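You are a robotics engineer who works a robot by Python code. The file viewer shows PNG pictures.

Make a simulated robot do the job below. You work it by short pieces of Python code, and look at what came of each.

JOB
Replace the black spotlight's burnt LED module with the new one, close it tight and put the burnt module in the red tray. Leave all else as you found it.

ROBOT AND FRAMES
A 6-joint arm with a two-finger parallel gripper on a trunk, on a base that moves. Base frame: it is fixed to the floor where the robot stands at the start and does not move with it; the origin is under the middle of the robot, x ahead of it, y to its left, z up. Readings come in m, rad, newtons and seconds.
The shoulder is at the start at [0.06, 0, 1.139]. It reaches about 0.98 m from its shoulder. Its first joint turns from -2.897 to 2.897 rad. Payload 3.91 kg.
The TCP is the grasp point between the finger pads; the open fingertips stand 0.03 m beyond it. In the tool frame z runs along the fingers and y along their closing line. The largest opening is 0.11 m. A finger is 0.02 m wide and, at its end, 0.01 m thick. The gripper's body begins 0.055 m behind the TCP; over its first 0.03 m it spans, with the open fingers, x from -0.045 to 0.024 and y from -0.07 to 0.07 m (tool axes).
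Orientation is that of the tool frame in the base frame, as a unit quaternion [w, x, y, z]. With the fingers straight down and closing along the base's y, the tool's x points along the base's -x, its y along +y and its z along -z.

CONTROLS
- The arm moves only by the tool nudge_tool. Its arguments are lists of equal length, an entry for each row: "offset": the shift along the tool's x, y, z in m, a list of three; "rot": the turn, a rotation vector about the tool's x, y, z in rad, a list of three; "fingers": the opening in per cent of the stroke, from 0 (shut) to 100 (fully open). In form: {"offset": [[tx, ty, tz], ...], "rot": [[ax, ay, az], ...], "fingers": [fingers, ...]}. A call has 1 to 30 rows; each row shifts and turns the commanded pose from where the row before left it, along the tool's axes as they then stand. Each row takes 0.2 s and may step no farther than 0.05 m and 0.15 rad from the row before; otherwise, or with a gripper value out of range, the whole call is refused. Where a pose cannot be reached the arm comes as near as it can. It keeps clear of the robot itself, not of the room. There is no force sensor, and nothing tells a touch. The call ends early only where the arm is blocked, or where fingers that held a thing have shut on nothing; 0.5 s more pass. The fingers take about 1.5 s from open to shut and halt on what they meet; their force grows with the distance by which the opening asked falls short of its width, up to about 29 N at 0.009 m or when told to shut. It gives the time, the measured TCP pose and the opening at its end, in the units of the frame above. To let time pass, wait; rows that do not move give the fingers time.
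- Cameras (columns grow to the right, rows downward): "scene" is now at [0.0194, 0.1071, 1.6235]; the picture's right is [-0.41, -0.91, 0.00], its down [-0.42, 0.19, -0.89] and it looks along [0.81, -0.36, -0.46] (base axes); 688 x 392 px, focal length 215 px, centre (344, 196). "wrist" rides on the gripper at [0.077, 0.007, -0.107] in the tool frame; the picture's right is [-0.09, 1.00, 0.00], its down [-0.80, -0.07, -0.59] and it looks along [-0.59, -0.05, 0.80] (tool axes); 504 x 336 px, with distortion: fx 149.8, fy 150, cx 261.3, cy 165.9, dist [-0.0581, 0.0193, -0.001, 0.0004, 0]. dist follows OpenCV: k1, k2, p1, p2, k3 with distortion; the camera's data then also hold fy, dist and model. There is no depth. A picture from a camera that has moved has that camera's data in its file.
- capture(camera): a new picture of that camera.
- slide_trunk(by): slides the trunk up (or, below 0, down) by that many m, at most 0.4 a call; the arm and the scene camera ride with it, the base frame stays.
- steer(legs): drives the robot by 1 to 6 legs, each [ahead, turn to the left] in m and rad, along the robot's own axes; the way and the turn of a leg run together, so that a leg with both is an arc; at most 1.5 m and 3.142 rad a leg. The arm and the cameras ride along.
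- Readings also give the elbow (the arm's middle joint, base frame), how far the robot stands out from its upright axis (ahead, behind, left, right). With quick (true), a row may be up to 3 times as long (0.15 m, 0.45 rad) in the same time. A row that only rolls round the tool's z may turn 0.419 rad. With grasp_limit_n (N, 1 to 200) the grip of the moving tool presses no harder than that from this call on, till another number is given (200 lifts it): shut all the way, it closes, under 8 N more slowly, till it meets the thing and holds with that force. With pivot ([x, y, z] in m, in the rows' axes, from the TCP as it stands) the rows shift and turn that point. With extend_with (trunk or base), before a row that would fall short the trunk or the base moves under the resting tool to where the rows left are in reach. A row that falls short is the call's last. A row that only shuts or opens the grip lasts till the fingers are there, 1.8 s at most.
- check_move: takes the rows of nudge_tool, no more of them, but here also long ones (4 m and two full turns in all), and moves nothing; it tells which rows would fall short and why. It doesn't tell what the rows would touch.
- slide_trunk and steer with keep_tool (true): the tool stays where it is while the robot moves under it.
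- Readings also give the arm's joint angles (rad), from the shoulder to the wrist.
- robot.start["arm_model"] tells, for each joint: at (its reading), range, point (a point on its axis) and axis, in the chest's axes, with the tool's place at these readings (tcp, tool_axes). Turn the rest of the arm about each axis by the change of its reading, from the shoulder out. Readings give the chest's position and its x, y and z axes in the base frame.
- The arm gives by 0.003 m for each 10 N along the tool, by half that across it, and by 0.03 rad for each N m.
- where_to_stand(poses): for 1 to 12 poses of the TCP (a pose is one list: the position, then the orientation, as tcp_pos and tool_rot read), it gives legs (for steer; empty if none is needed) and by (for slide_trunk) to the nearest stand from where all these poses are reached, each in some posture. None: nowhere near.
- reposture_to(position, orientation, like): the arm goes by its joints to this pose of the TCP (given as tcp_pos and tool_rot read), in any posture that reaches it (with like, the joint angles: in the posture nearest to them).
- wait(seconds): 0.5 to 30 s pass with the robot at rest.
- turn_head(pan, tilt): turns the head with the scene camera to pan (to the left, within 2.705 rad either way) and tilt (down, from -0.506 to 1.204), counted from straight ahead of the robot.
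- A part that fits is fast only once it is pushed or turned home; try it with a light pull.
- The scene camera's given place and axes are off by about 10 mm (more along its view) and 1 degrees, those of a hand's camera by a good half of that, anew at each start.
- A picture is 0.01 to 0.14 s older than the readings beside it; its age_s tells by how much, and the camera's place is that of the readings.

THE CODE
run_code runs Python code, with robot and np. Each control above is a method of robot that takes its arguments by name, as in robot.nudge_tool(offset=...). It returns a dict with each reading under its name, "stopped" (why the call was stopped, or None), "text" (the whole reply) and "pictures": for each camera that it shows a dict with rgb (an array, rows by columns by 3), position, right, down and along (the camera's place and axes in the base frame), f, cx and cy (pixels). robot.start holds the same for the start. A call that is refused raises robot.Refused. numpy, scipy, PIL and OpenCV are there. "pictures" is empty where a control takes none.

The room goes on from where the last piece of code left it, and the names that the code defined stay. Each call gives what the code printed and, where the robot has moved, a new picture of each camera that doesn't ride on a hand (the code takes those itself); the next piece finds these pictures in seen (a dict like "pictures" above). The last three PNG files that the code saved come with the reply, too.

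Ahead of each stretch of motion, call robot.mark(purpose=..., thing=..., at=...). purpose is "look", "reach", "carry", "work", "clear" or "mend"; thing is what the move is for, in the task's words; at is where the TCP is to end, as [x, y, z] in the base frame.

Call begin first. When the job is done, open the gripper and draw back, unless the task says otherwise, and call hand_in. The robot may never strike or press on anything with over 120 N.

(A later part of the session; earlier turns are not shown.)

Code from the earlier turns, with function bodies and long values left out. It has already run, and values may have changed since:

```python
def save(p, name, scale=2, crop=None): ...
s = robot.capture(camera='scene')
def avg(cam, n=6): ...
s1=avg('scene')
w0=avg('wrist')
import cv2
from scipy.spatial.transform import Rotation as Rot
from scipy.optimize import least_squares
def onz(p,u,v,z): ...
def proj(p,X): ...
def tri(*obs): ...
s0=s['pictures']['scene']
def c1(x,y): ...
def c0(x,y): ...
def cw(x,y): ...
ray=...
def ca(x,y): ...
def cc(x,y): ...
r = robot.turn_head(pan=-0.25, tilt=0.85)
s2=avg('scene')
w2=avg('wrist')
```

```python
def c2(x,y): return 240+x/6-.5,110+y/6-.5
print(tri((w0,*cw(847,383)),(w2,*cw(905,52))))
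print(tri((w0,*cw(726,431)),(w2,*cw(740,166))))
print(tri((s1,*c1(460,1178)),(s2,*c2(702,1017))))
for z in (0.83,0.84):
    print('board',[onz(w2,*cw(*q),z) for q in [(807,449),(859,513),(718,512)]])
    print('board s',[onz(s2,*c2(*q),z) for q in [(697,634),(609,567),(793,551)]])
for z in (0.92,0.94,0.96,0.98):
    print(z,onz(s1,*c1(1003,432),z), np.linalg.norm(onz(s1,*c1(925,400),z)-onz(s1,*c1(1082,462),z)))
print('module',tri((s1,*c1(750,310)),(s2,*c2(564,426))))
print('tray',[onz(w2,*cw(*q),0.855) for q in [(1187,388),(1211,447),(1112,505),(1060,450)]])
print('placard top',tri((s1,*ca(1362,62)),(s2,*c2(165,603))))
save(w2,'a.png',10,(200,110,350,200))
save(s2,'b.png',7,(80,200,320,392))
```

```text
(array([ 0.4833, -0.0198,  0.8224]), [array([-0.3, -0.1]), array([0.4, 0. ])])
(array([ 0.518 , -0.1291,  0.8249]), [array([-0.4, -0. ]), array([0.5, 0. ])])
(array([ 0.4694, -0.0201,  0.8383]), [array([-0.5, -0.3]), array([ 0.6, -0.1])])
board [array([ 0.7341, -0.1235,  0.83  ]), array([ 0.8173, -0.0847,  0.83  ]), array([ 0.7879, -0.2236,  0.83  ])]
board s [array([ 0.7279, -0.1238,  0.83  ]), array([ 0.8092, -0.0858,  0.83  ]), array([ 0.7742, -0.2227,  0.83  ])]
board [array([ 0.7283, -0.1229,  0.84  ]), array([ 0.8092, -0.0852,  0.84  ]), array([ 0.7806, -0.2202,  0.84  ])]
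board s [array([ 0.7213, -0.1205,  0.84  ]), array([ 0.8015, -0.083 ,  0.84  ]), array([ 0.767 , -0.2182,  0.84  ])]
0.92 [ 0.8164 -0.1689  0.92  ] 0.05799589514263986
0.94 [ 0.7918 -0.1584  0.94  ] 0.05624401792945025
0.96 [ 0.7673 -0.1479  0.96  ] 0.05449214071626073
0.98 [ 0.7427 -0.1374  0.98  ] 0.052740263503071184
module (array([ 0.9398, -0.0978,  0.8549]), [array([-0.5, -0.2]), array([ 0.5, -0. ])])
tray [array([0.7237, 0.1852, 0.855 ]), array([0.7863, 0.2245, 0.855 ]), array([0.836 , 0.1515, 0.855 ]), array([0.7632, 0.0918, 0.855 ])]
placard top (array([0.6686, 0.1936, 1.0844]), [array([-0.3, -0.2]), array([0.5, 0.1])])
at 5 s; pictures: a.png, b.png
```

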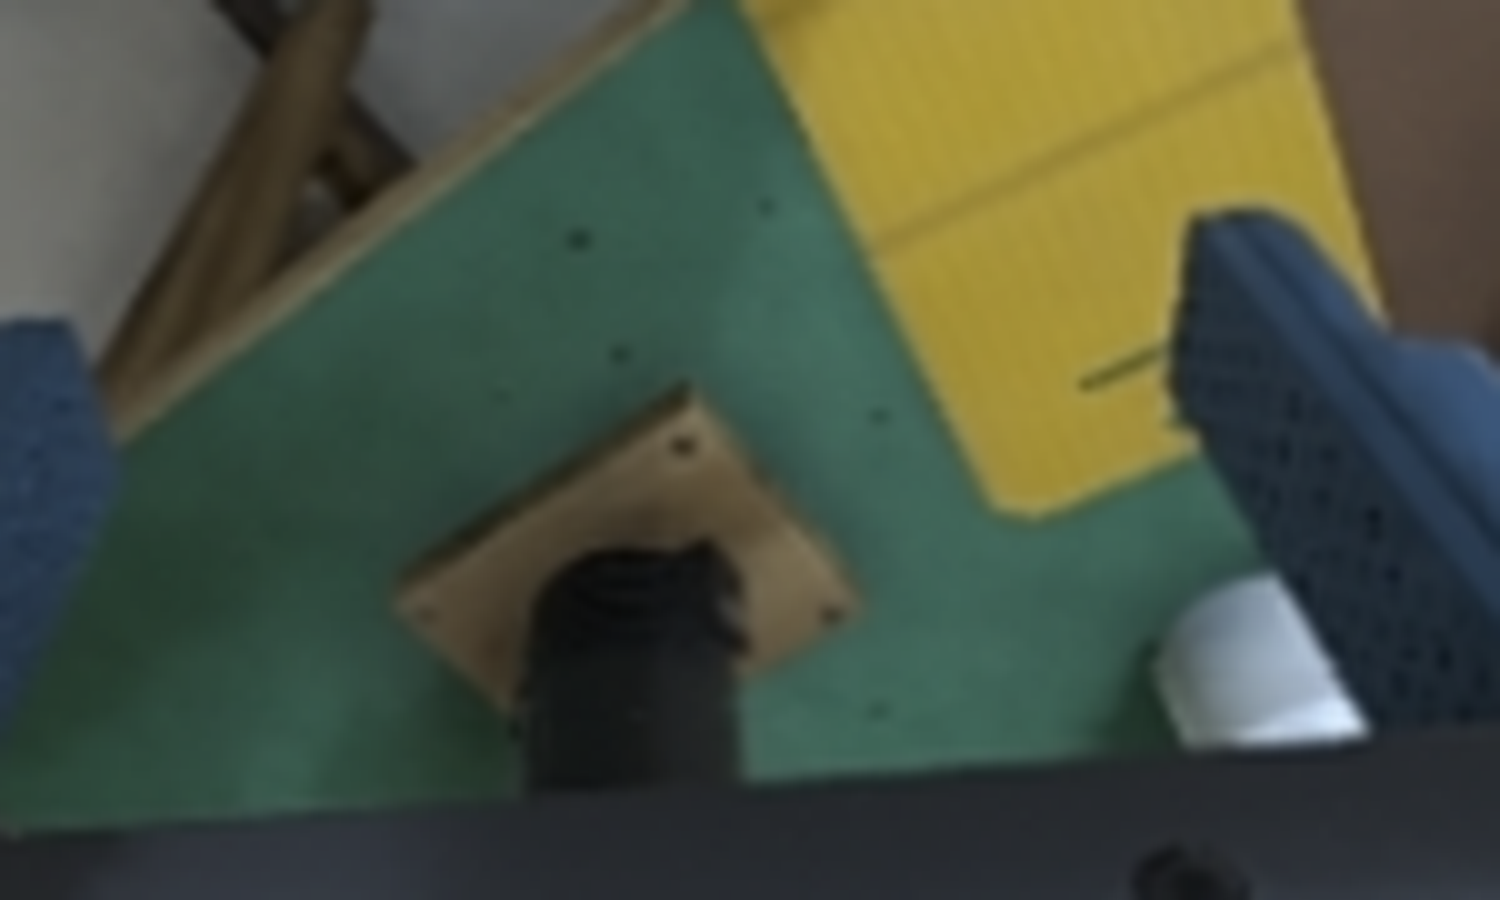

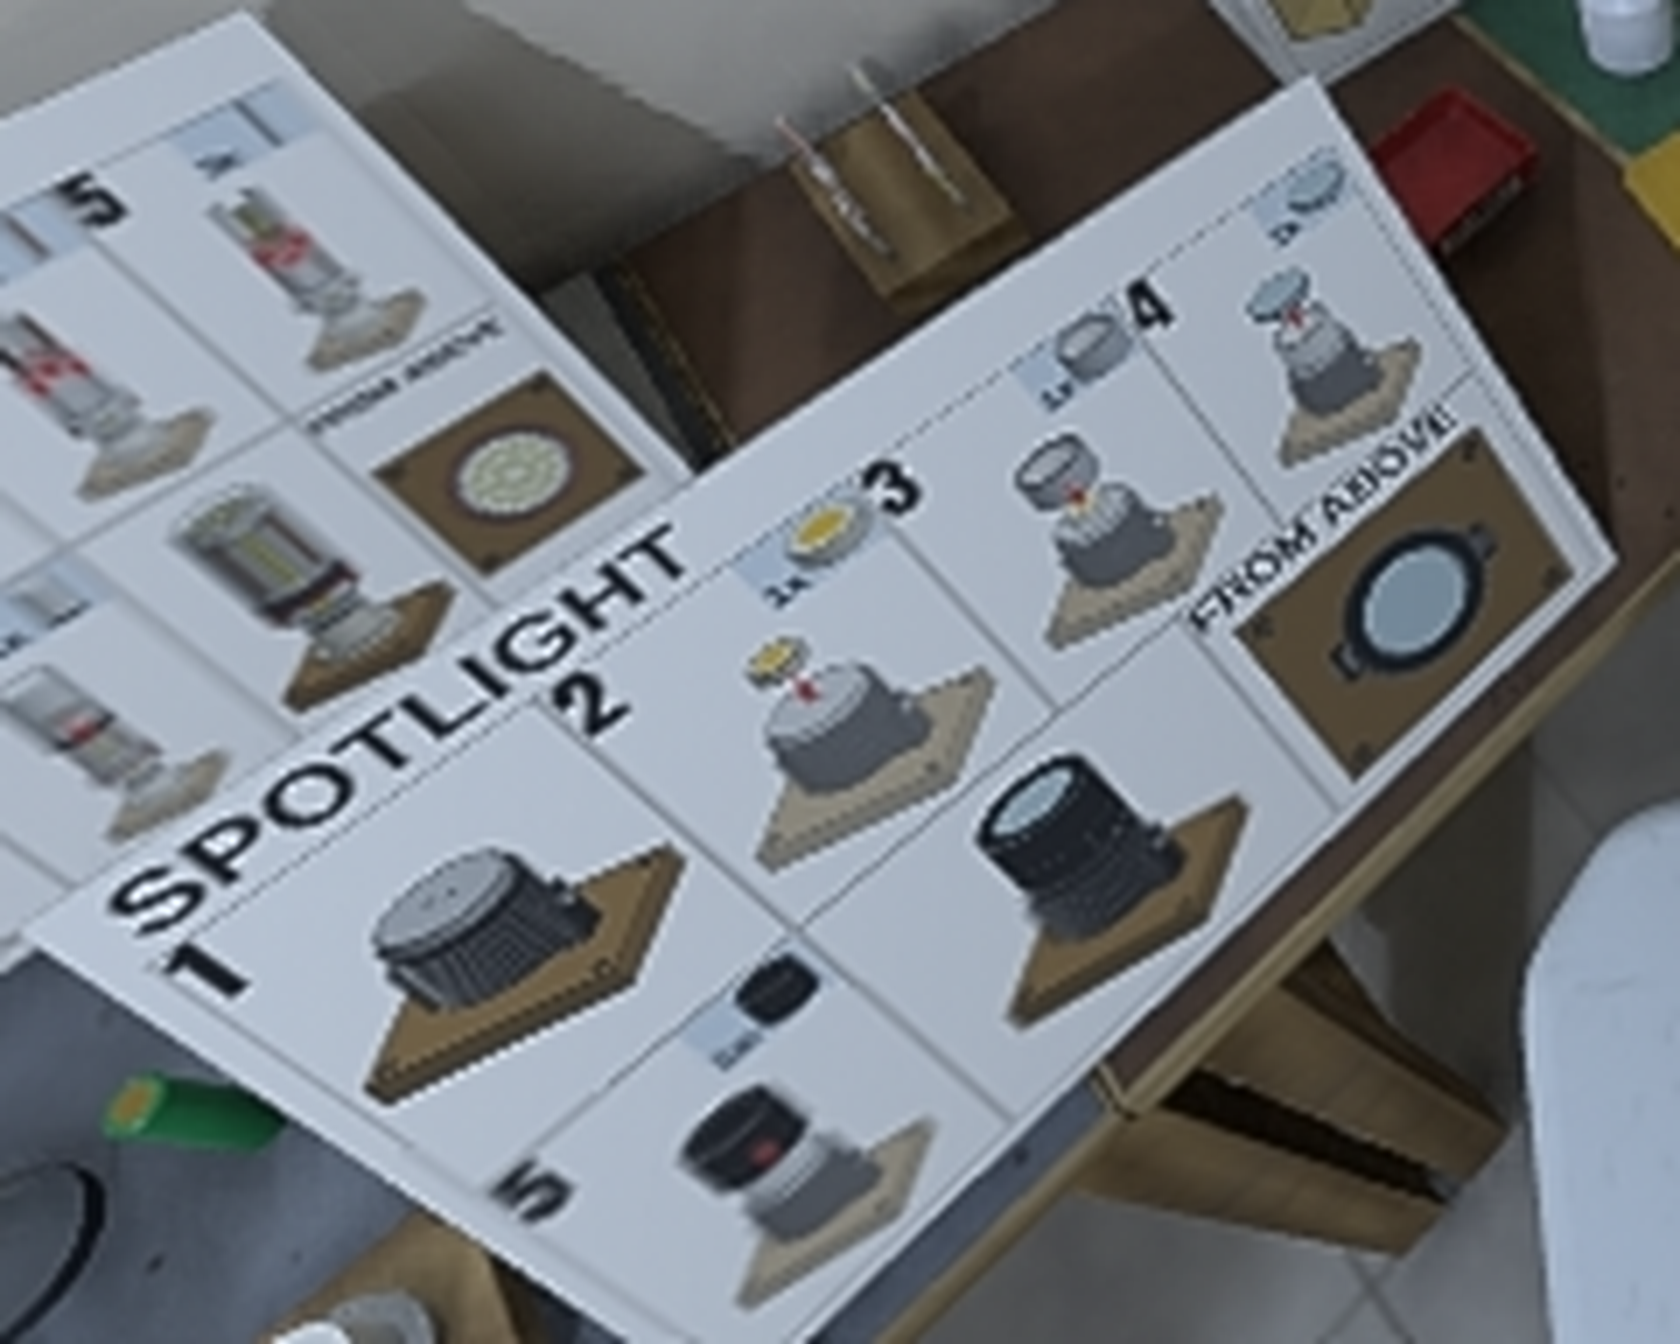

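```python
R0=np.diag([-1.,1,-1])
def Rpsi(psi): return Rot.from_rotvec([0,0,psi]).as_matrix()@R0
def q2R(q): return Rot.from_quat([q[1],q[2],q[3],q[0]]).as_matrix()
class S: pass
S.last=r
S.p=np.array(r['tcp_pos']); S.psi=-0.111; S.R=Rpsi(S.psi); S.f=100
LOG=[]; W={}
def show(r):
    R=q2R(r['tool_rot']); e=Rot.from_matrix(R@S.R.T).as_rotvec()
    print('t',r['time'],'tcp',r['tcp_pos'],'err mm',np.round((np.array(r['tcp_pos'])-S.p)*1000,1),'rot err',np.round(e,3),'psi %.3f'%S.psi,'open',r['opening'],'j',r['joint angles'],'stop',r['stopped'])
def plan(wps,step=0.04,astep=0.145):
    # wps: list of (pos, psi, fingers); None keeps the value
    p,psi,f=S.p.copy(),S.psi,S.f; rows=dict(offset=[],rot=[],fingers=[])
    for wp in wps:
        p1=p if wp[0] is None else np.array(wp[0],float); psi1=psi if wp[1] is None else wp[1]; f1=f if wp[2] is None else wp[2]
        st=wp[3] if len(wp)>3 else step
        n=max(1,int(np.ceil(np.linalg.norm(p1-p)/st-1e-9)),int(np.ceil(abs(psi1-psi)/astep-1e-9)))
        for i in range(n):
            Ri=Rpsi(psi+(psi1-psi)*i/n)
            rows['offset'].append([float(x) for x in Ri.T@((p1-p)/n)]); rows['rot'].append([0.,0.,float(-(psi1-psi)/n)]); rows['fingers'].append(float(f1))
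        p,psi,f=p1,psi1,f1
    return rows,p,psi,f
def go(wps,step=0.04,astep=0.145,**kw):
    rows,p,psi,f=plan(wps,step,astep)
    r=robot.nudge_tool(**rows,**kw)
    S.p,S.psi,S.f=p.copy(),psi,f; S.R=Rpsi(psi); S.last=r
    LOG.append((S.p.copy(),psi,{k:v for k,v in r.items() if k!='pictures'}))
    show(r)
    if r['stopped']: print(r['text'])
    return r
def snap(name,n=6):
    p=avg('wrist',n); p['r']={k:v for k,v in S.last.items() if k!='pictures'}; p['cmd']=(S.p.copy(),S.psi); W[name]=p; return p
W['w2']=w2; w2['r']=r; w2['cmd']=(S.p.copy(),S.psi); W['w0']=w0; w0['r']=robot.start
robot.mark(purpose='reach', thing="black spotlight's bezel", at=[0.797,-0.153,0.925])
r=go([((0.745,-0.145,1.04),-0.8,100)])
print(r['text'], r['pictures'].keys())
p=snap('a1'); save(p,'a.png',3)
for k,p in W.items():
    R=q2R(p['r']['tool_rot']); print(k,R.T@(p['position']-p['r']['tcp_pos']),R.T@p['right'],R.T@p['along'])
```

```text
t 6.2 tcp [0.7454, -0.1444, 1.0414] err mm [0.4 0.6 1.4] rot err [ 0.     0.006 -0.003] psi -0.800 open 0.1103 j [0.154, 0.461, 0.0, 1.892, -0.002, 0.796, 0.539] stop None
time: 6.2
tcp_pos: [0.7454, -0.1444, 1.0414]
tool_rot: [-0.003, 0.391, 0.921, -0.001]
opening: 0.1103
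joint angles: [0.154, 0.461, 0.0, 1.892, -0.002, 0.796, 0.539]
elbow: [0.4681, -0.0706, 1.4812]
joints allow a turn about the tool's z of: [2.443, -3.491]
trunk travel left (down, up): [-0.564, 0.046]
robot x, y, heading: [0.2067, -0.0036, -0.109]
stands out: [0.608, 0.26, 0.263, 0.263]
chest position: [0.2043, -0.0064, 1.138]
chest axes: [[0.9939, -0.1106, 0.0], [0.1106, 0.9939, 0.0], [0.0, 0.0, 1.0]]
head pan, tilt: [-0.251, 0.85] dict_keys([])
w2 [ 0.0763  0.0069 -0.1067] [-0.0879  0.9962  0.    ] [-0.5936 -0.0523  0.8031]
w0 [ 0.0757  0.006  -0.1068] [-0.0859  0.9963 -0.0002] [-0.5931 -0.051   0.8035]
a1 [ 0.0763  0.008  -0.1078] [-0.0873  0.9962  0.0014] [-0.5916 -0.053   0.8044]
at 6 s; pictures: scene, a.png
```

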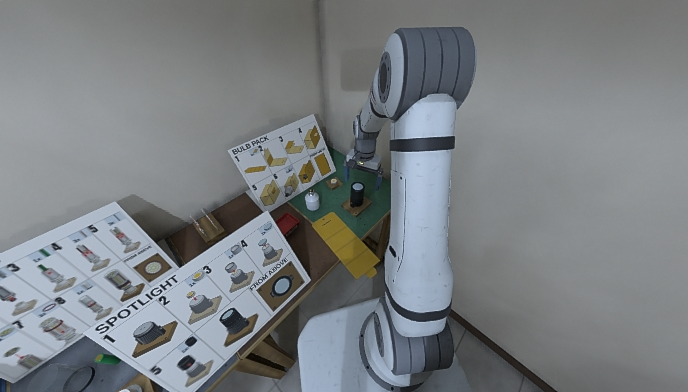

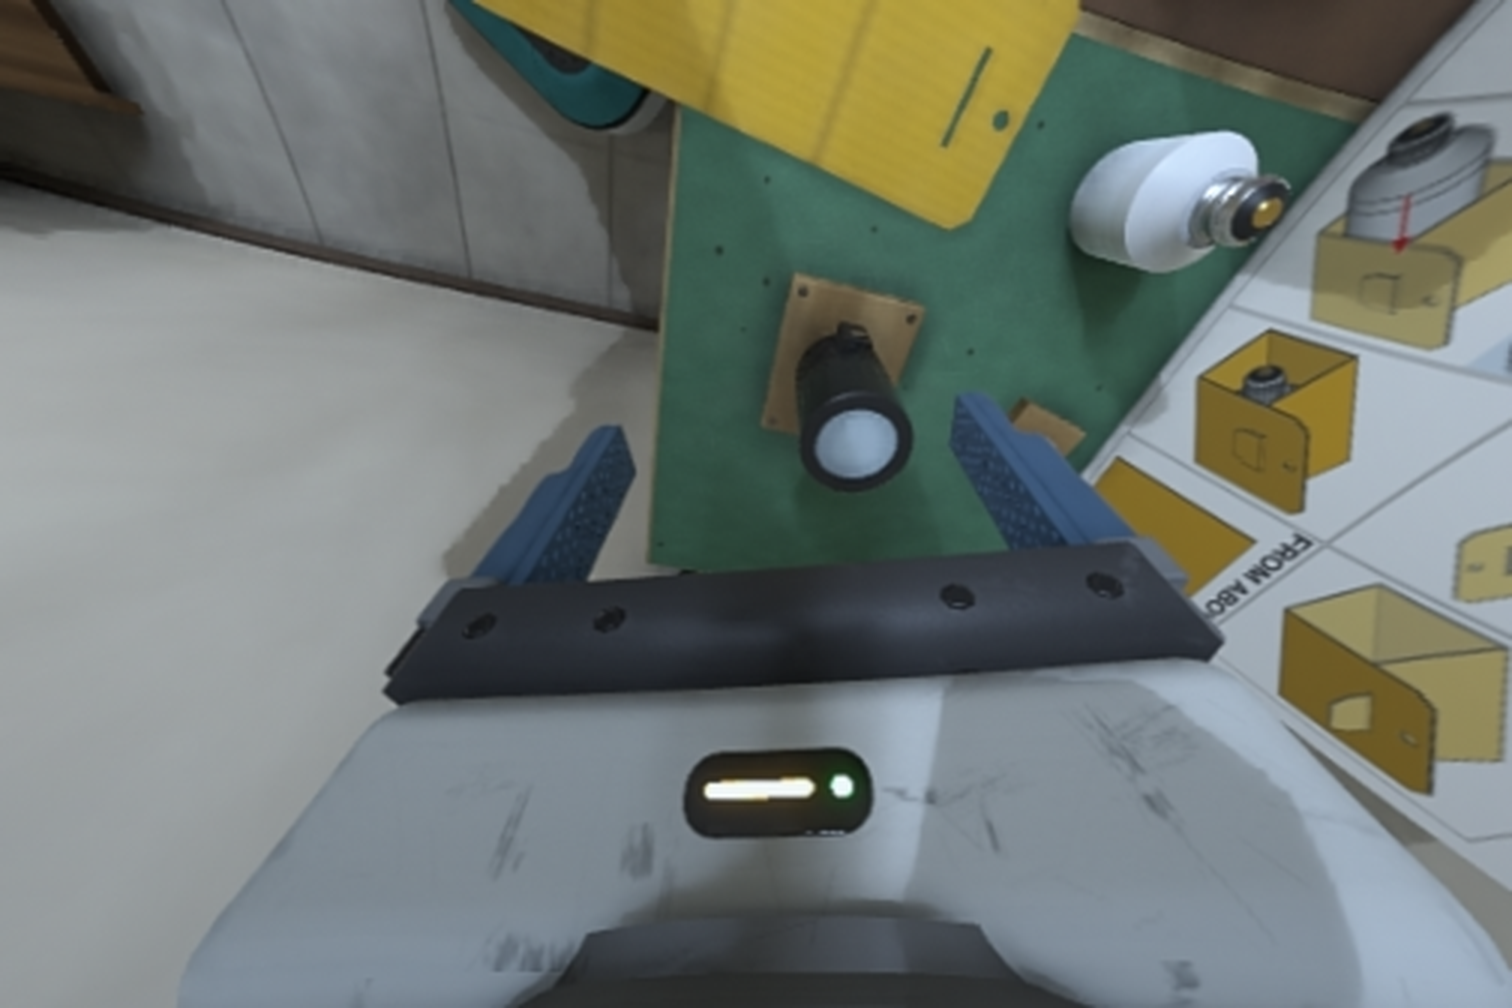

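```python
s3=avg('scene')
for z in (0.925,0.935,0.945): print(onz(W['a1'],*cw(857,444),z))
print(tri((W['a1'],*cw(803,291)),(w2,200+68.2-.5,110+44.5-.5)), tri((W['a1'],*cw(911,319)),(w2,200+83-.5,110+61.2-.5)), tri((W['a1'],*cw(772,421)),(w2,200+42.8-.5,110+61-.5)))
print(tri((W['a1'],*cw(719,250)),(w2,200+57.9-.5,110+23.9-.5)))
r=go([((0.79,-0.152,1.01),-1.95,100)])
p=snap('a2'); save(p,'a.png',3)
```

```text
[ 0.8082 -0.1566  0.925 ]
[ 0.8033 -0.1534  0.935 ]
[ 0.7984 -0.1501  0.945 ]
(array([ 0.7452, -0.1269,  0.8356]), [array([-0.3,  0.4]), array([ 0.3, -0.1])]) (array([ 0.8141, -0.0941,  0.8322]), [array([-0.2,  0.3]), array([ 0.2, -0.1])]) (array([ 0.7868, -0.212 ,  0.8361]), [array([ 0. , -0.1]), array([-0.1,  0. ])])
(array([ 0.6882, -0.1442,  0.8177]), [array([-0.1,  0.2]), array([ 0.2, -0.1])])
t 8.1 tcp [0.7912, -0.15, 1.0109] err mm [1.2 2.  0.9] rot err [-0.002  0.006 -0.005] psi -1.950 open 0.1103 j [0.145, 0.597, 0.0, 1.756, -0.002, 0.796, 1.703] stop None
at 8 s; pictures: scene, a.png
```

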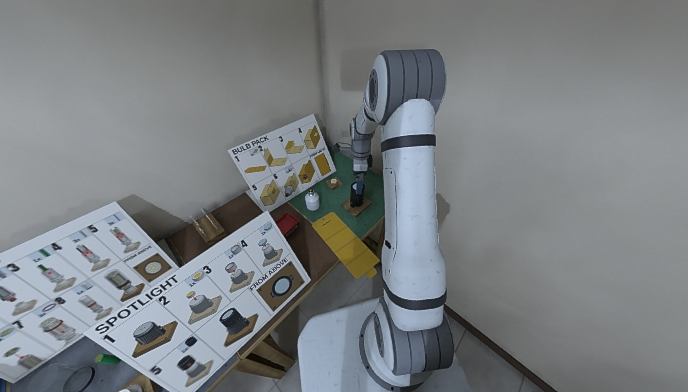

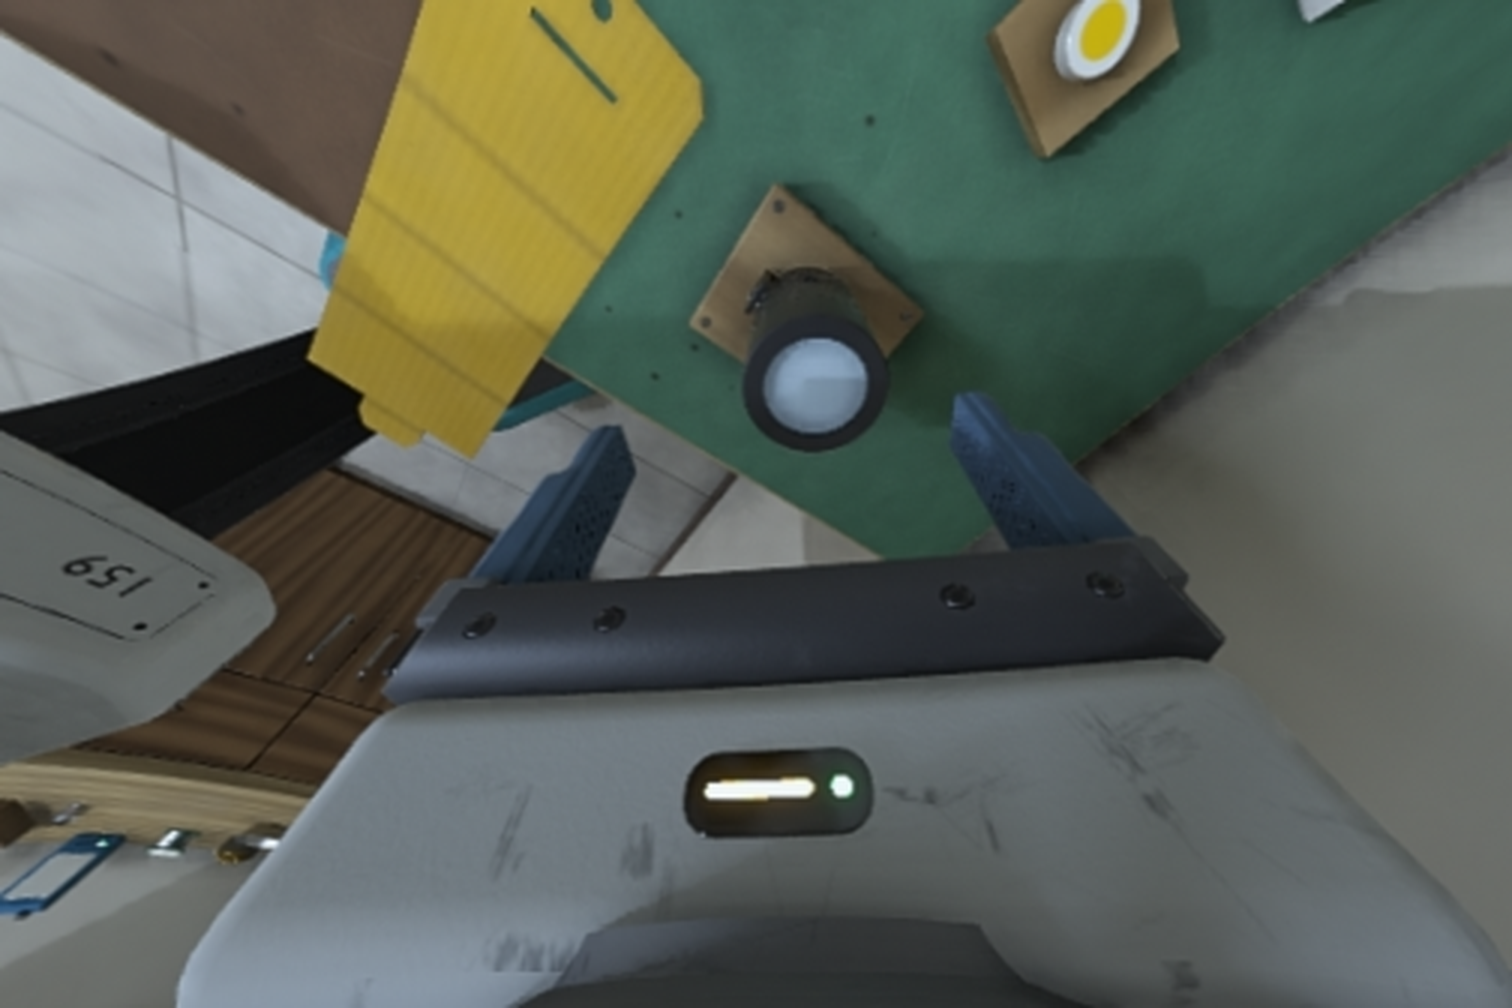

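```python
X,e=tri((W['a1'],*cw(857,444)),(W['a2'],*cw(815,385))); print(X,e)
assert 0.92<X[2]<0.945
r=go([((X[0]-0.0005,X[1]-0.001,0.98),-3.15,85)])
p=snap('a3'); save(p,'a.png',3)
print(r['text'])
```

```text
[ 0.8032 -0.1533  0.9351] [array([ 0., -0.]), array([0., 0.])]
t 10.3 tcp [0.8026, -0.1544, 0.9793] err mm [-0.1 -0.1 -0.7] rot err [ 0.004  0.002 -0.004] psi -3.150 open 0.0939 j [0.145, 0.668, 0.0, 1.723, 0.003, 0.756, 2.894] stop None
time: 10.3
tcp_pos: [0.8026, -0.1544, 0.9793]
tool_rot: [-0.002, 1.0, -0.006, -0.001]
opening: 0.0939
joint angles: [0.145, 0.668, 0.0, 1.723, 0.003, 0.756, 2.894]
elbow: [0.5352, -0.0854, 1.4276]
joints allow a turn about the tool's z of: [0.0, -5.76]
trunk travel left (down, up): [-0.564, 0.046]
robot x, y, heading: [0.2067, -0.0036, -0.107]
stands out: [0.714, 0.26, 0.263, 0.263]
chest position: [0.2047, -0.0065, 1.138]
chest axes: [[0.9939, -0.1106, -0.0004], [0.1106, 0.9939, 0.0001], [0.0004, -0.0001, 1.0]]
head pan, tilt: [-0.251, 0.85]
at 10 s; pictures: scene, a.png
```

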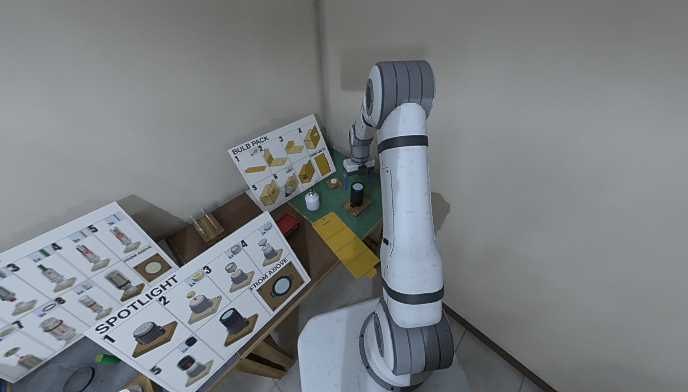

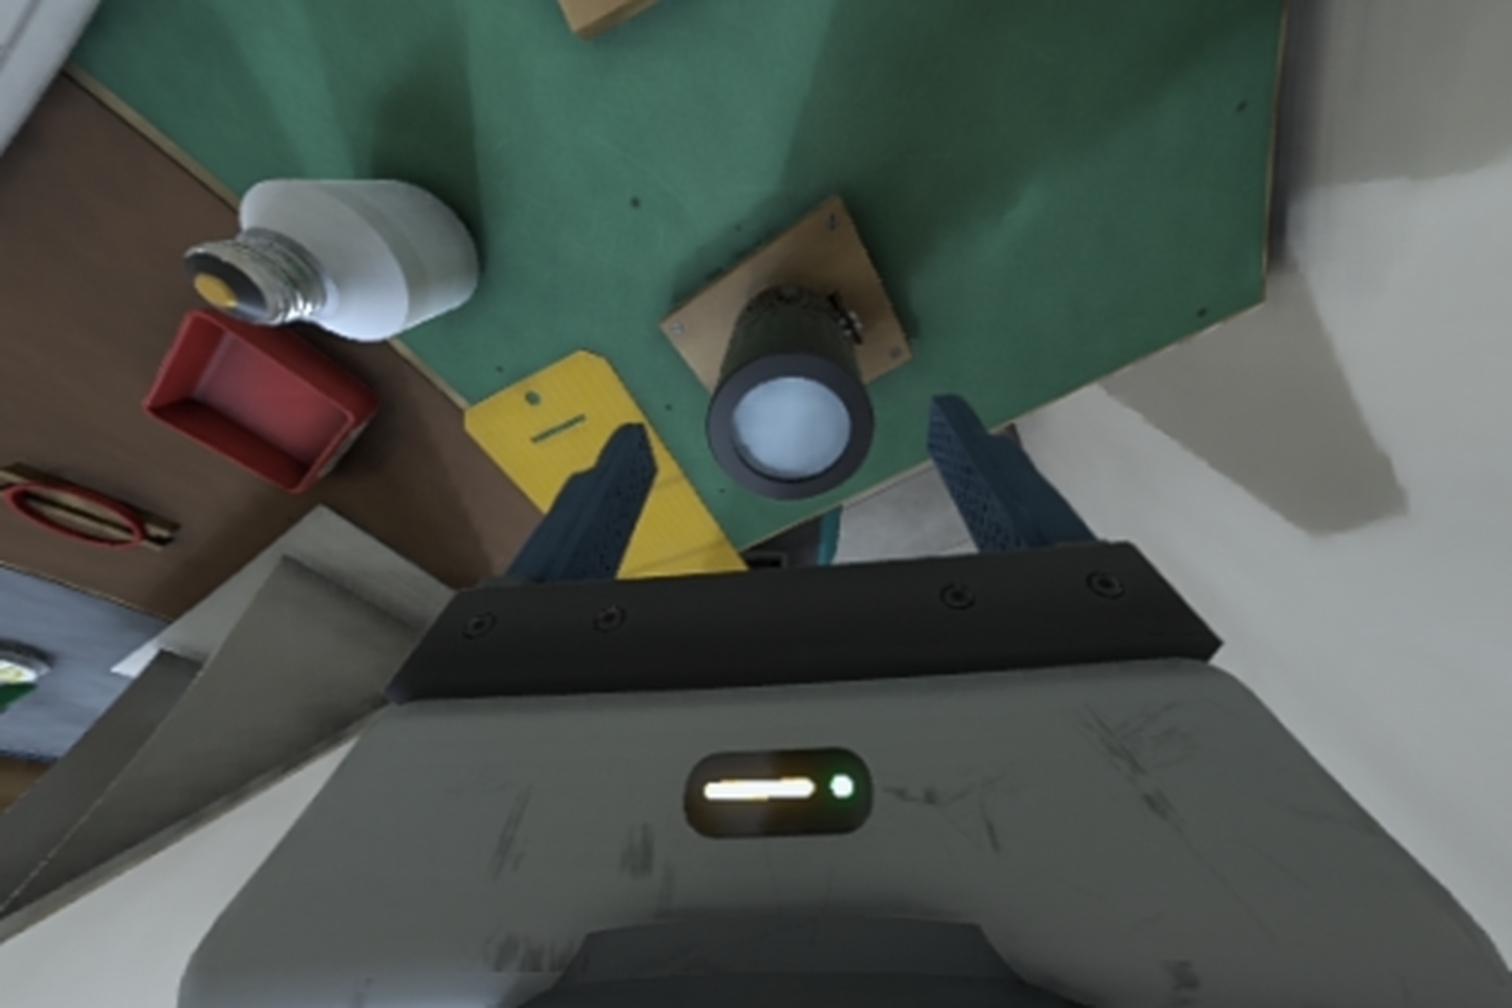

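```python
from scipy import ndimage as ndi
def blob(p,u,v,rad=4):
    g=p['rgb'].astype(float)
    iu,iv=int(round(u)),int(round(v))
    ys,xs=np.mgrid[max(iv-rad,0):min(iv+rad+1,g.shape[0]),max(iu-rad,0):min(iu+rad+1,g.shape[1])]
    P=g[ys,xs].reshape(-1,3); xs=xs.ravel(); ys=ys.ravel()
    def res(a):
        G=np.exp(-((xs-a[0])**2+(ys-a[1])**2)/(2*a[2]**2))
        A=np.stack([G,np.ones_like(G),xs-iu,ys-iv],1)
        return (A@np.linalg.lstsq(A,P,rcond=None)[0]-P).ravel()
    a=least_squares(res,[u,v,1.1],bounds=([u-2,v-2,.5],[u+2,v+2,3])).x
    return a[:2]
T3=lambda x,y:(3*x,3*y)
raw={
'd1':dict(w2=T3(287.7,181.1),a1=(970,352),a2=(870,120),a3=(635,202)),
'd2':dict(w2=T3(287.8,151.5),a1=(874,230),a2=(679,214),a3=(668,407)),
'd3':dict(w2=T3(276.7,130.6),a1=(767,179),a2=(608,309),a3=(721,490)),
'd4':dict(w2=T3(257.9,133.9),a1=(719,250),a2=(655,376)),
'd5':dict(w2=T3(262,145.4),a1=(766,282),a2=(695,347)),
'd6':dict(a1=(1041,125),a3=(499,369)),
'd7':dict(a1=(660,544),a3=(1201,313)),
'd8':dict(a2=(873,233),a3=(738,228)),
'hole':dict(a1=(1001,120),a3=(532,398)),
's1':dict(w2=T3(268.2,154.5),a1=(803,291),a2=(706,322)),
's2':dict(w2=T3(283,171.2),a1=(911,319),a2=(779,206),a3=(677,328)),
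's3':dict(a2=(905,316),a3=(831,221)),
's4':dict(a1=(772,421),a3=(896,352)),
}
OBS={}
for n,d in raw.items():
    OBS[n]={k:blob(W[k],*cw(*q),rad=(5 if n=='hole' else 2 if (n=='d7' or k=='w2') else 3)) for k,q in d.items()}
    print(n,{k:np.round(OBS[n][k]-cw(*d[k]),2) for k in d})
def corr(p,c):
    Rc=np.stack([p['right'],p['down'],p['along']],1); U,_,Vt=np.linalg.svd(Rc); Rc=U@Vt
    R2=Rc@Rot.from_rotvec(c[3:6]).as_matrix()
    q=dict(p); q['position']=p['position']+Rc@c[:3]; q['right'],q['down'],q['along']=R2.T
    return q
def BA(OBS,verbose=True):
    names=list(OBS); X0=np.concatenate([tri(*[(W[k],*uv) for k,uv in OBS[n].items()])[0] for n in names])
    def res(a):
        c=a[:6]; out=[c[:3]/0.005,c[3:]/0.01]; C={k:corr(W[k],c) for k in {k for n in names for k in OBS[n]}}
        for i,n in enumerate(names):
            for k,uv in OBS[n].items(): out.append((proj(C[k],a[6+3*i:9+3*i])[0]-uv)/0.15)
        return np.concatenate(out)
    sol=least_squares(res,np.r_[np.zeros(6),X0],loss='soft_l1',x_scale=0.001)
    cov=np.linalg.inv(sol.jac.T@sol.jac); sd=np.sqrt(np.diag(cov))
    P={n:sol.x[6+3*i:9+3*i] for i,n in enumerate(names)}
    if verbose:
        print('c',sol.x[:6],'sd',sd[:6],'rms px',np.sqrt(np.mean(sol.fun[6:]**2))*0.15)
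        for n in names: print(n,P[n],{k:tuple(np.round(proj(corr(W[k],sol.x[:6]),P[n])[0]-uv,2).tolist()) for k,uv in OBS[n].items()})
    return sol.x[:6],P
CAL,PTS=BA(OBS)
for k in ('a1','a2','a3'):
    p=W[k]; R=q2R(p['r']['tool_rot']); print(k,R.T@(p['position']-p['r']['tcp_pos']),R.T@p['right'],R.T@p['along'])
print(tri(*[(corr(W[k],CAL),*cw(*q)) for k,q in dict(a1=(857,444),a2=(815,385),a3=(792,427)).items()]))
def gam(p,g=0.5): return (255*(p['rgb']/255.)**g).astype(np.uint8)
save(gam(W['a3']),'a.png',10,(190,60,340,190))
save(gam(W['a1']),'b.png',10,(190,60,340,190))
save(gam(s3),'c.png',20,(325,165,390,225))
```

```text
d1 {'w2': array([ 0.16, -0.01]), 'a1': array([0.2 , 0.04]), 'a2': array([0.01, 0.22]), 'a3': array([0.1 , 0.24])}
d2 {'w2': array([0.16, 0.23]), 'a1': array([ 0.08, -0.17]), 'a2': array([-0.14,  0.23]), 'a3': array([0.23, 0.11])}
d3 {'w2': array([0.03, 0.16]), 'a1': array([0.09, 0.28]), 'a2': array([0.23, 0.03]), 'a3': array([0.52, 0.4 ])}
d4 {'w2': array([0.06, 0.12]), 'a1': array([0.1 , 0.14]), 'a2': array([0.01, 0.17])}
d5 {'w2': array([0.01, 0.04]), 'a1': array([ 0.13, -0.06]), 'a2': array([-0.09,  0.19])}
d6 {'a1': array([0.  , 0.04]), 'a3': array([0.2 , 0.05])}
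d7 {'a1': array([0.18, 0.12]), 'a3': array([ 0.27, -0.07])}
d8 {'a2': array([0.47, 0.27]), 'a3': array([-0.03, -0.01])}
hole {'a1': array([0.02, 0.07]), 'a3': array([0.22, 0.2 ])}
s1 {'w2': array([0.19, 0.19]), 'a1': array([0.13, 0.34]), 'a2': array([-0.04,  0.06])}
s2 {'w2': array([0.14, 0.4 ]), 'a1': array([-0.,  0.]), 'a2': array([-0.15,  0.27]), 'a3': array([-1.94,  0.44])}
s3 {'a2': array([-0.66,  0.4 ]), 'a3': array([0.52, 0.63])}
s4 {'a1': array([ 0.21, -0.08]), 'a3': array([-0.28,  0.4 ])}
c [ 0.0022  0.0032  0.0024  0.0008 -0.0066 -0.0025] sd [0.0008 0.0036 0.0049 0.0037 0.0022 0.003 ] rms px 0.27575688866723863
d1 [ 0.8729 -0.0848  0.8184] {'w2': (0.16, -0.03), 'a1': (-0.07, -0.0), 'a2': (-0.02, 0.24), 'a3': (-0.25, -0.09)}
d2 [ 0.761  -0.074   0.8187] {'w2': (-0.01, -0.04), 'a1': (-0.09, -0.02), 'a2': (0.3, -0.01), 'a3': (-0.2, 0.09)}
d3 [ 0.6916 -0.0961  0.8189] {'w2': (-0.0, -0.27), 'a1': (0.01, 0.07), 'a2': (0.48, -0.0), 'a3': (-0.34, 0.38)}
d4 [ 0.6909 -0.1459  0.8206] {'w2': (-0.1, 0.0), 'a1': (0.16, -0.11), 'a2': (0.02, 0.09)}
d5 [ 0.7265 -0.1421  0.8199] {'w2': (0.01, 0.03), 'a1': (0.02, -0.11), 'a2': (0.07, 0.07)}
d6 [0.7976 0.0249 0.8188] {'a1': (-0.1, 0.0), 'a3': (-0.11, -0.01)}
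d7 [ 0.789  -0.3983  0.8129] {'a1': (0.13, -1.57), 'a3': (0.1, 0.04)}
d8 [ 0.856  -0.1346  0.8173] {'a2': (-0.09, 0.17), 'a3': (-0.11, -0.12)}
hole [0.7774 0.0109 0.8211] {'a1': (-0.12, 0.01), 'a3': (-0.15, -0.02)}
s1 [ 0.7475 -0.1287  0.8389] {'w2': (-0.04, 0.02), 'a1': (0.04, -0.06), 'a2': (0.02, 0.03)}
s2 [ 0.814  -0.0961  0.8386] {'w2': (0.01, 0.04), 'a1': (0.08, -0.02), 'a2': (0.0, -0.09), 'a3': (1.41, 0.06)}
s3 [ 0.8544 -0.1825  0.8302] {'a2': (0.02, -0.03), 'a3': (0.02, 0.02)}
s4 [ 0.789  -0.214   0.8373] {'a1': (0.12, -0.08), 'a3': (0.09, 0.03)}
a1 [ 0.0763  0.008  -0.1078] [-0.0873  0.9962  0.0014] [-0.5916 -0.053   0.8044]
a2 [ 0.0762  0.0074 -0.1055] [-0.0912  0.9958  0.0025] [-0.5906 -0.0561  0.805 ]
a3 [ 0.0789  0.0065 -0.1041] [-0.0866  0.9962 -0.0014] [-0.5952 -0.0504  0.802 ]
(array([ 0.803 , -0.1558,  0.9396]), [array([-0.9,  0.3]), array([0.4, 0.3]), array([-1.7, -0.4])])
at 10 s; pictures: a.png, b.png, c.png
```

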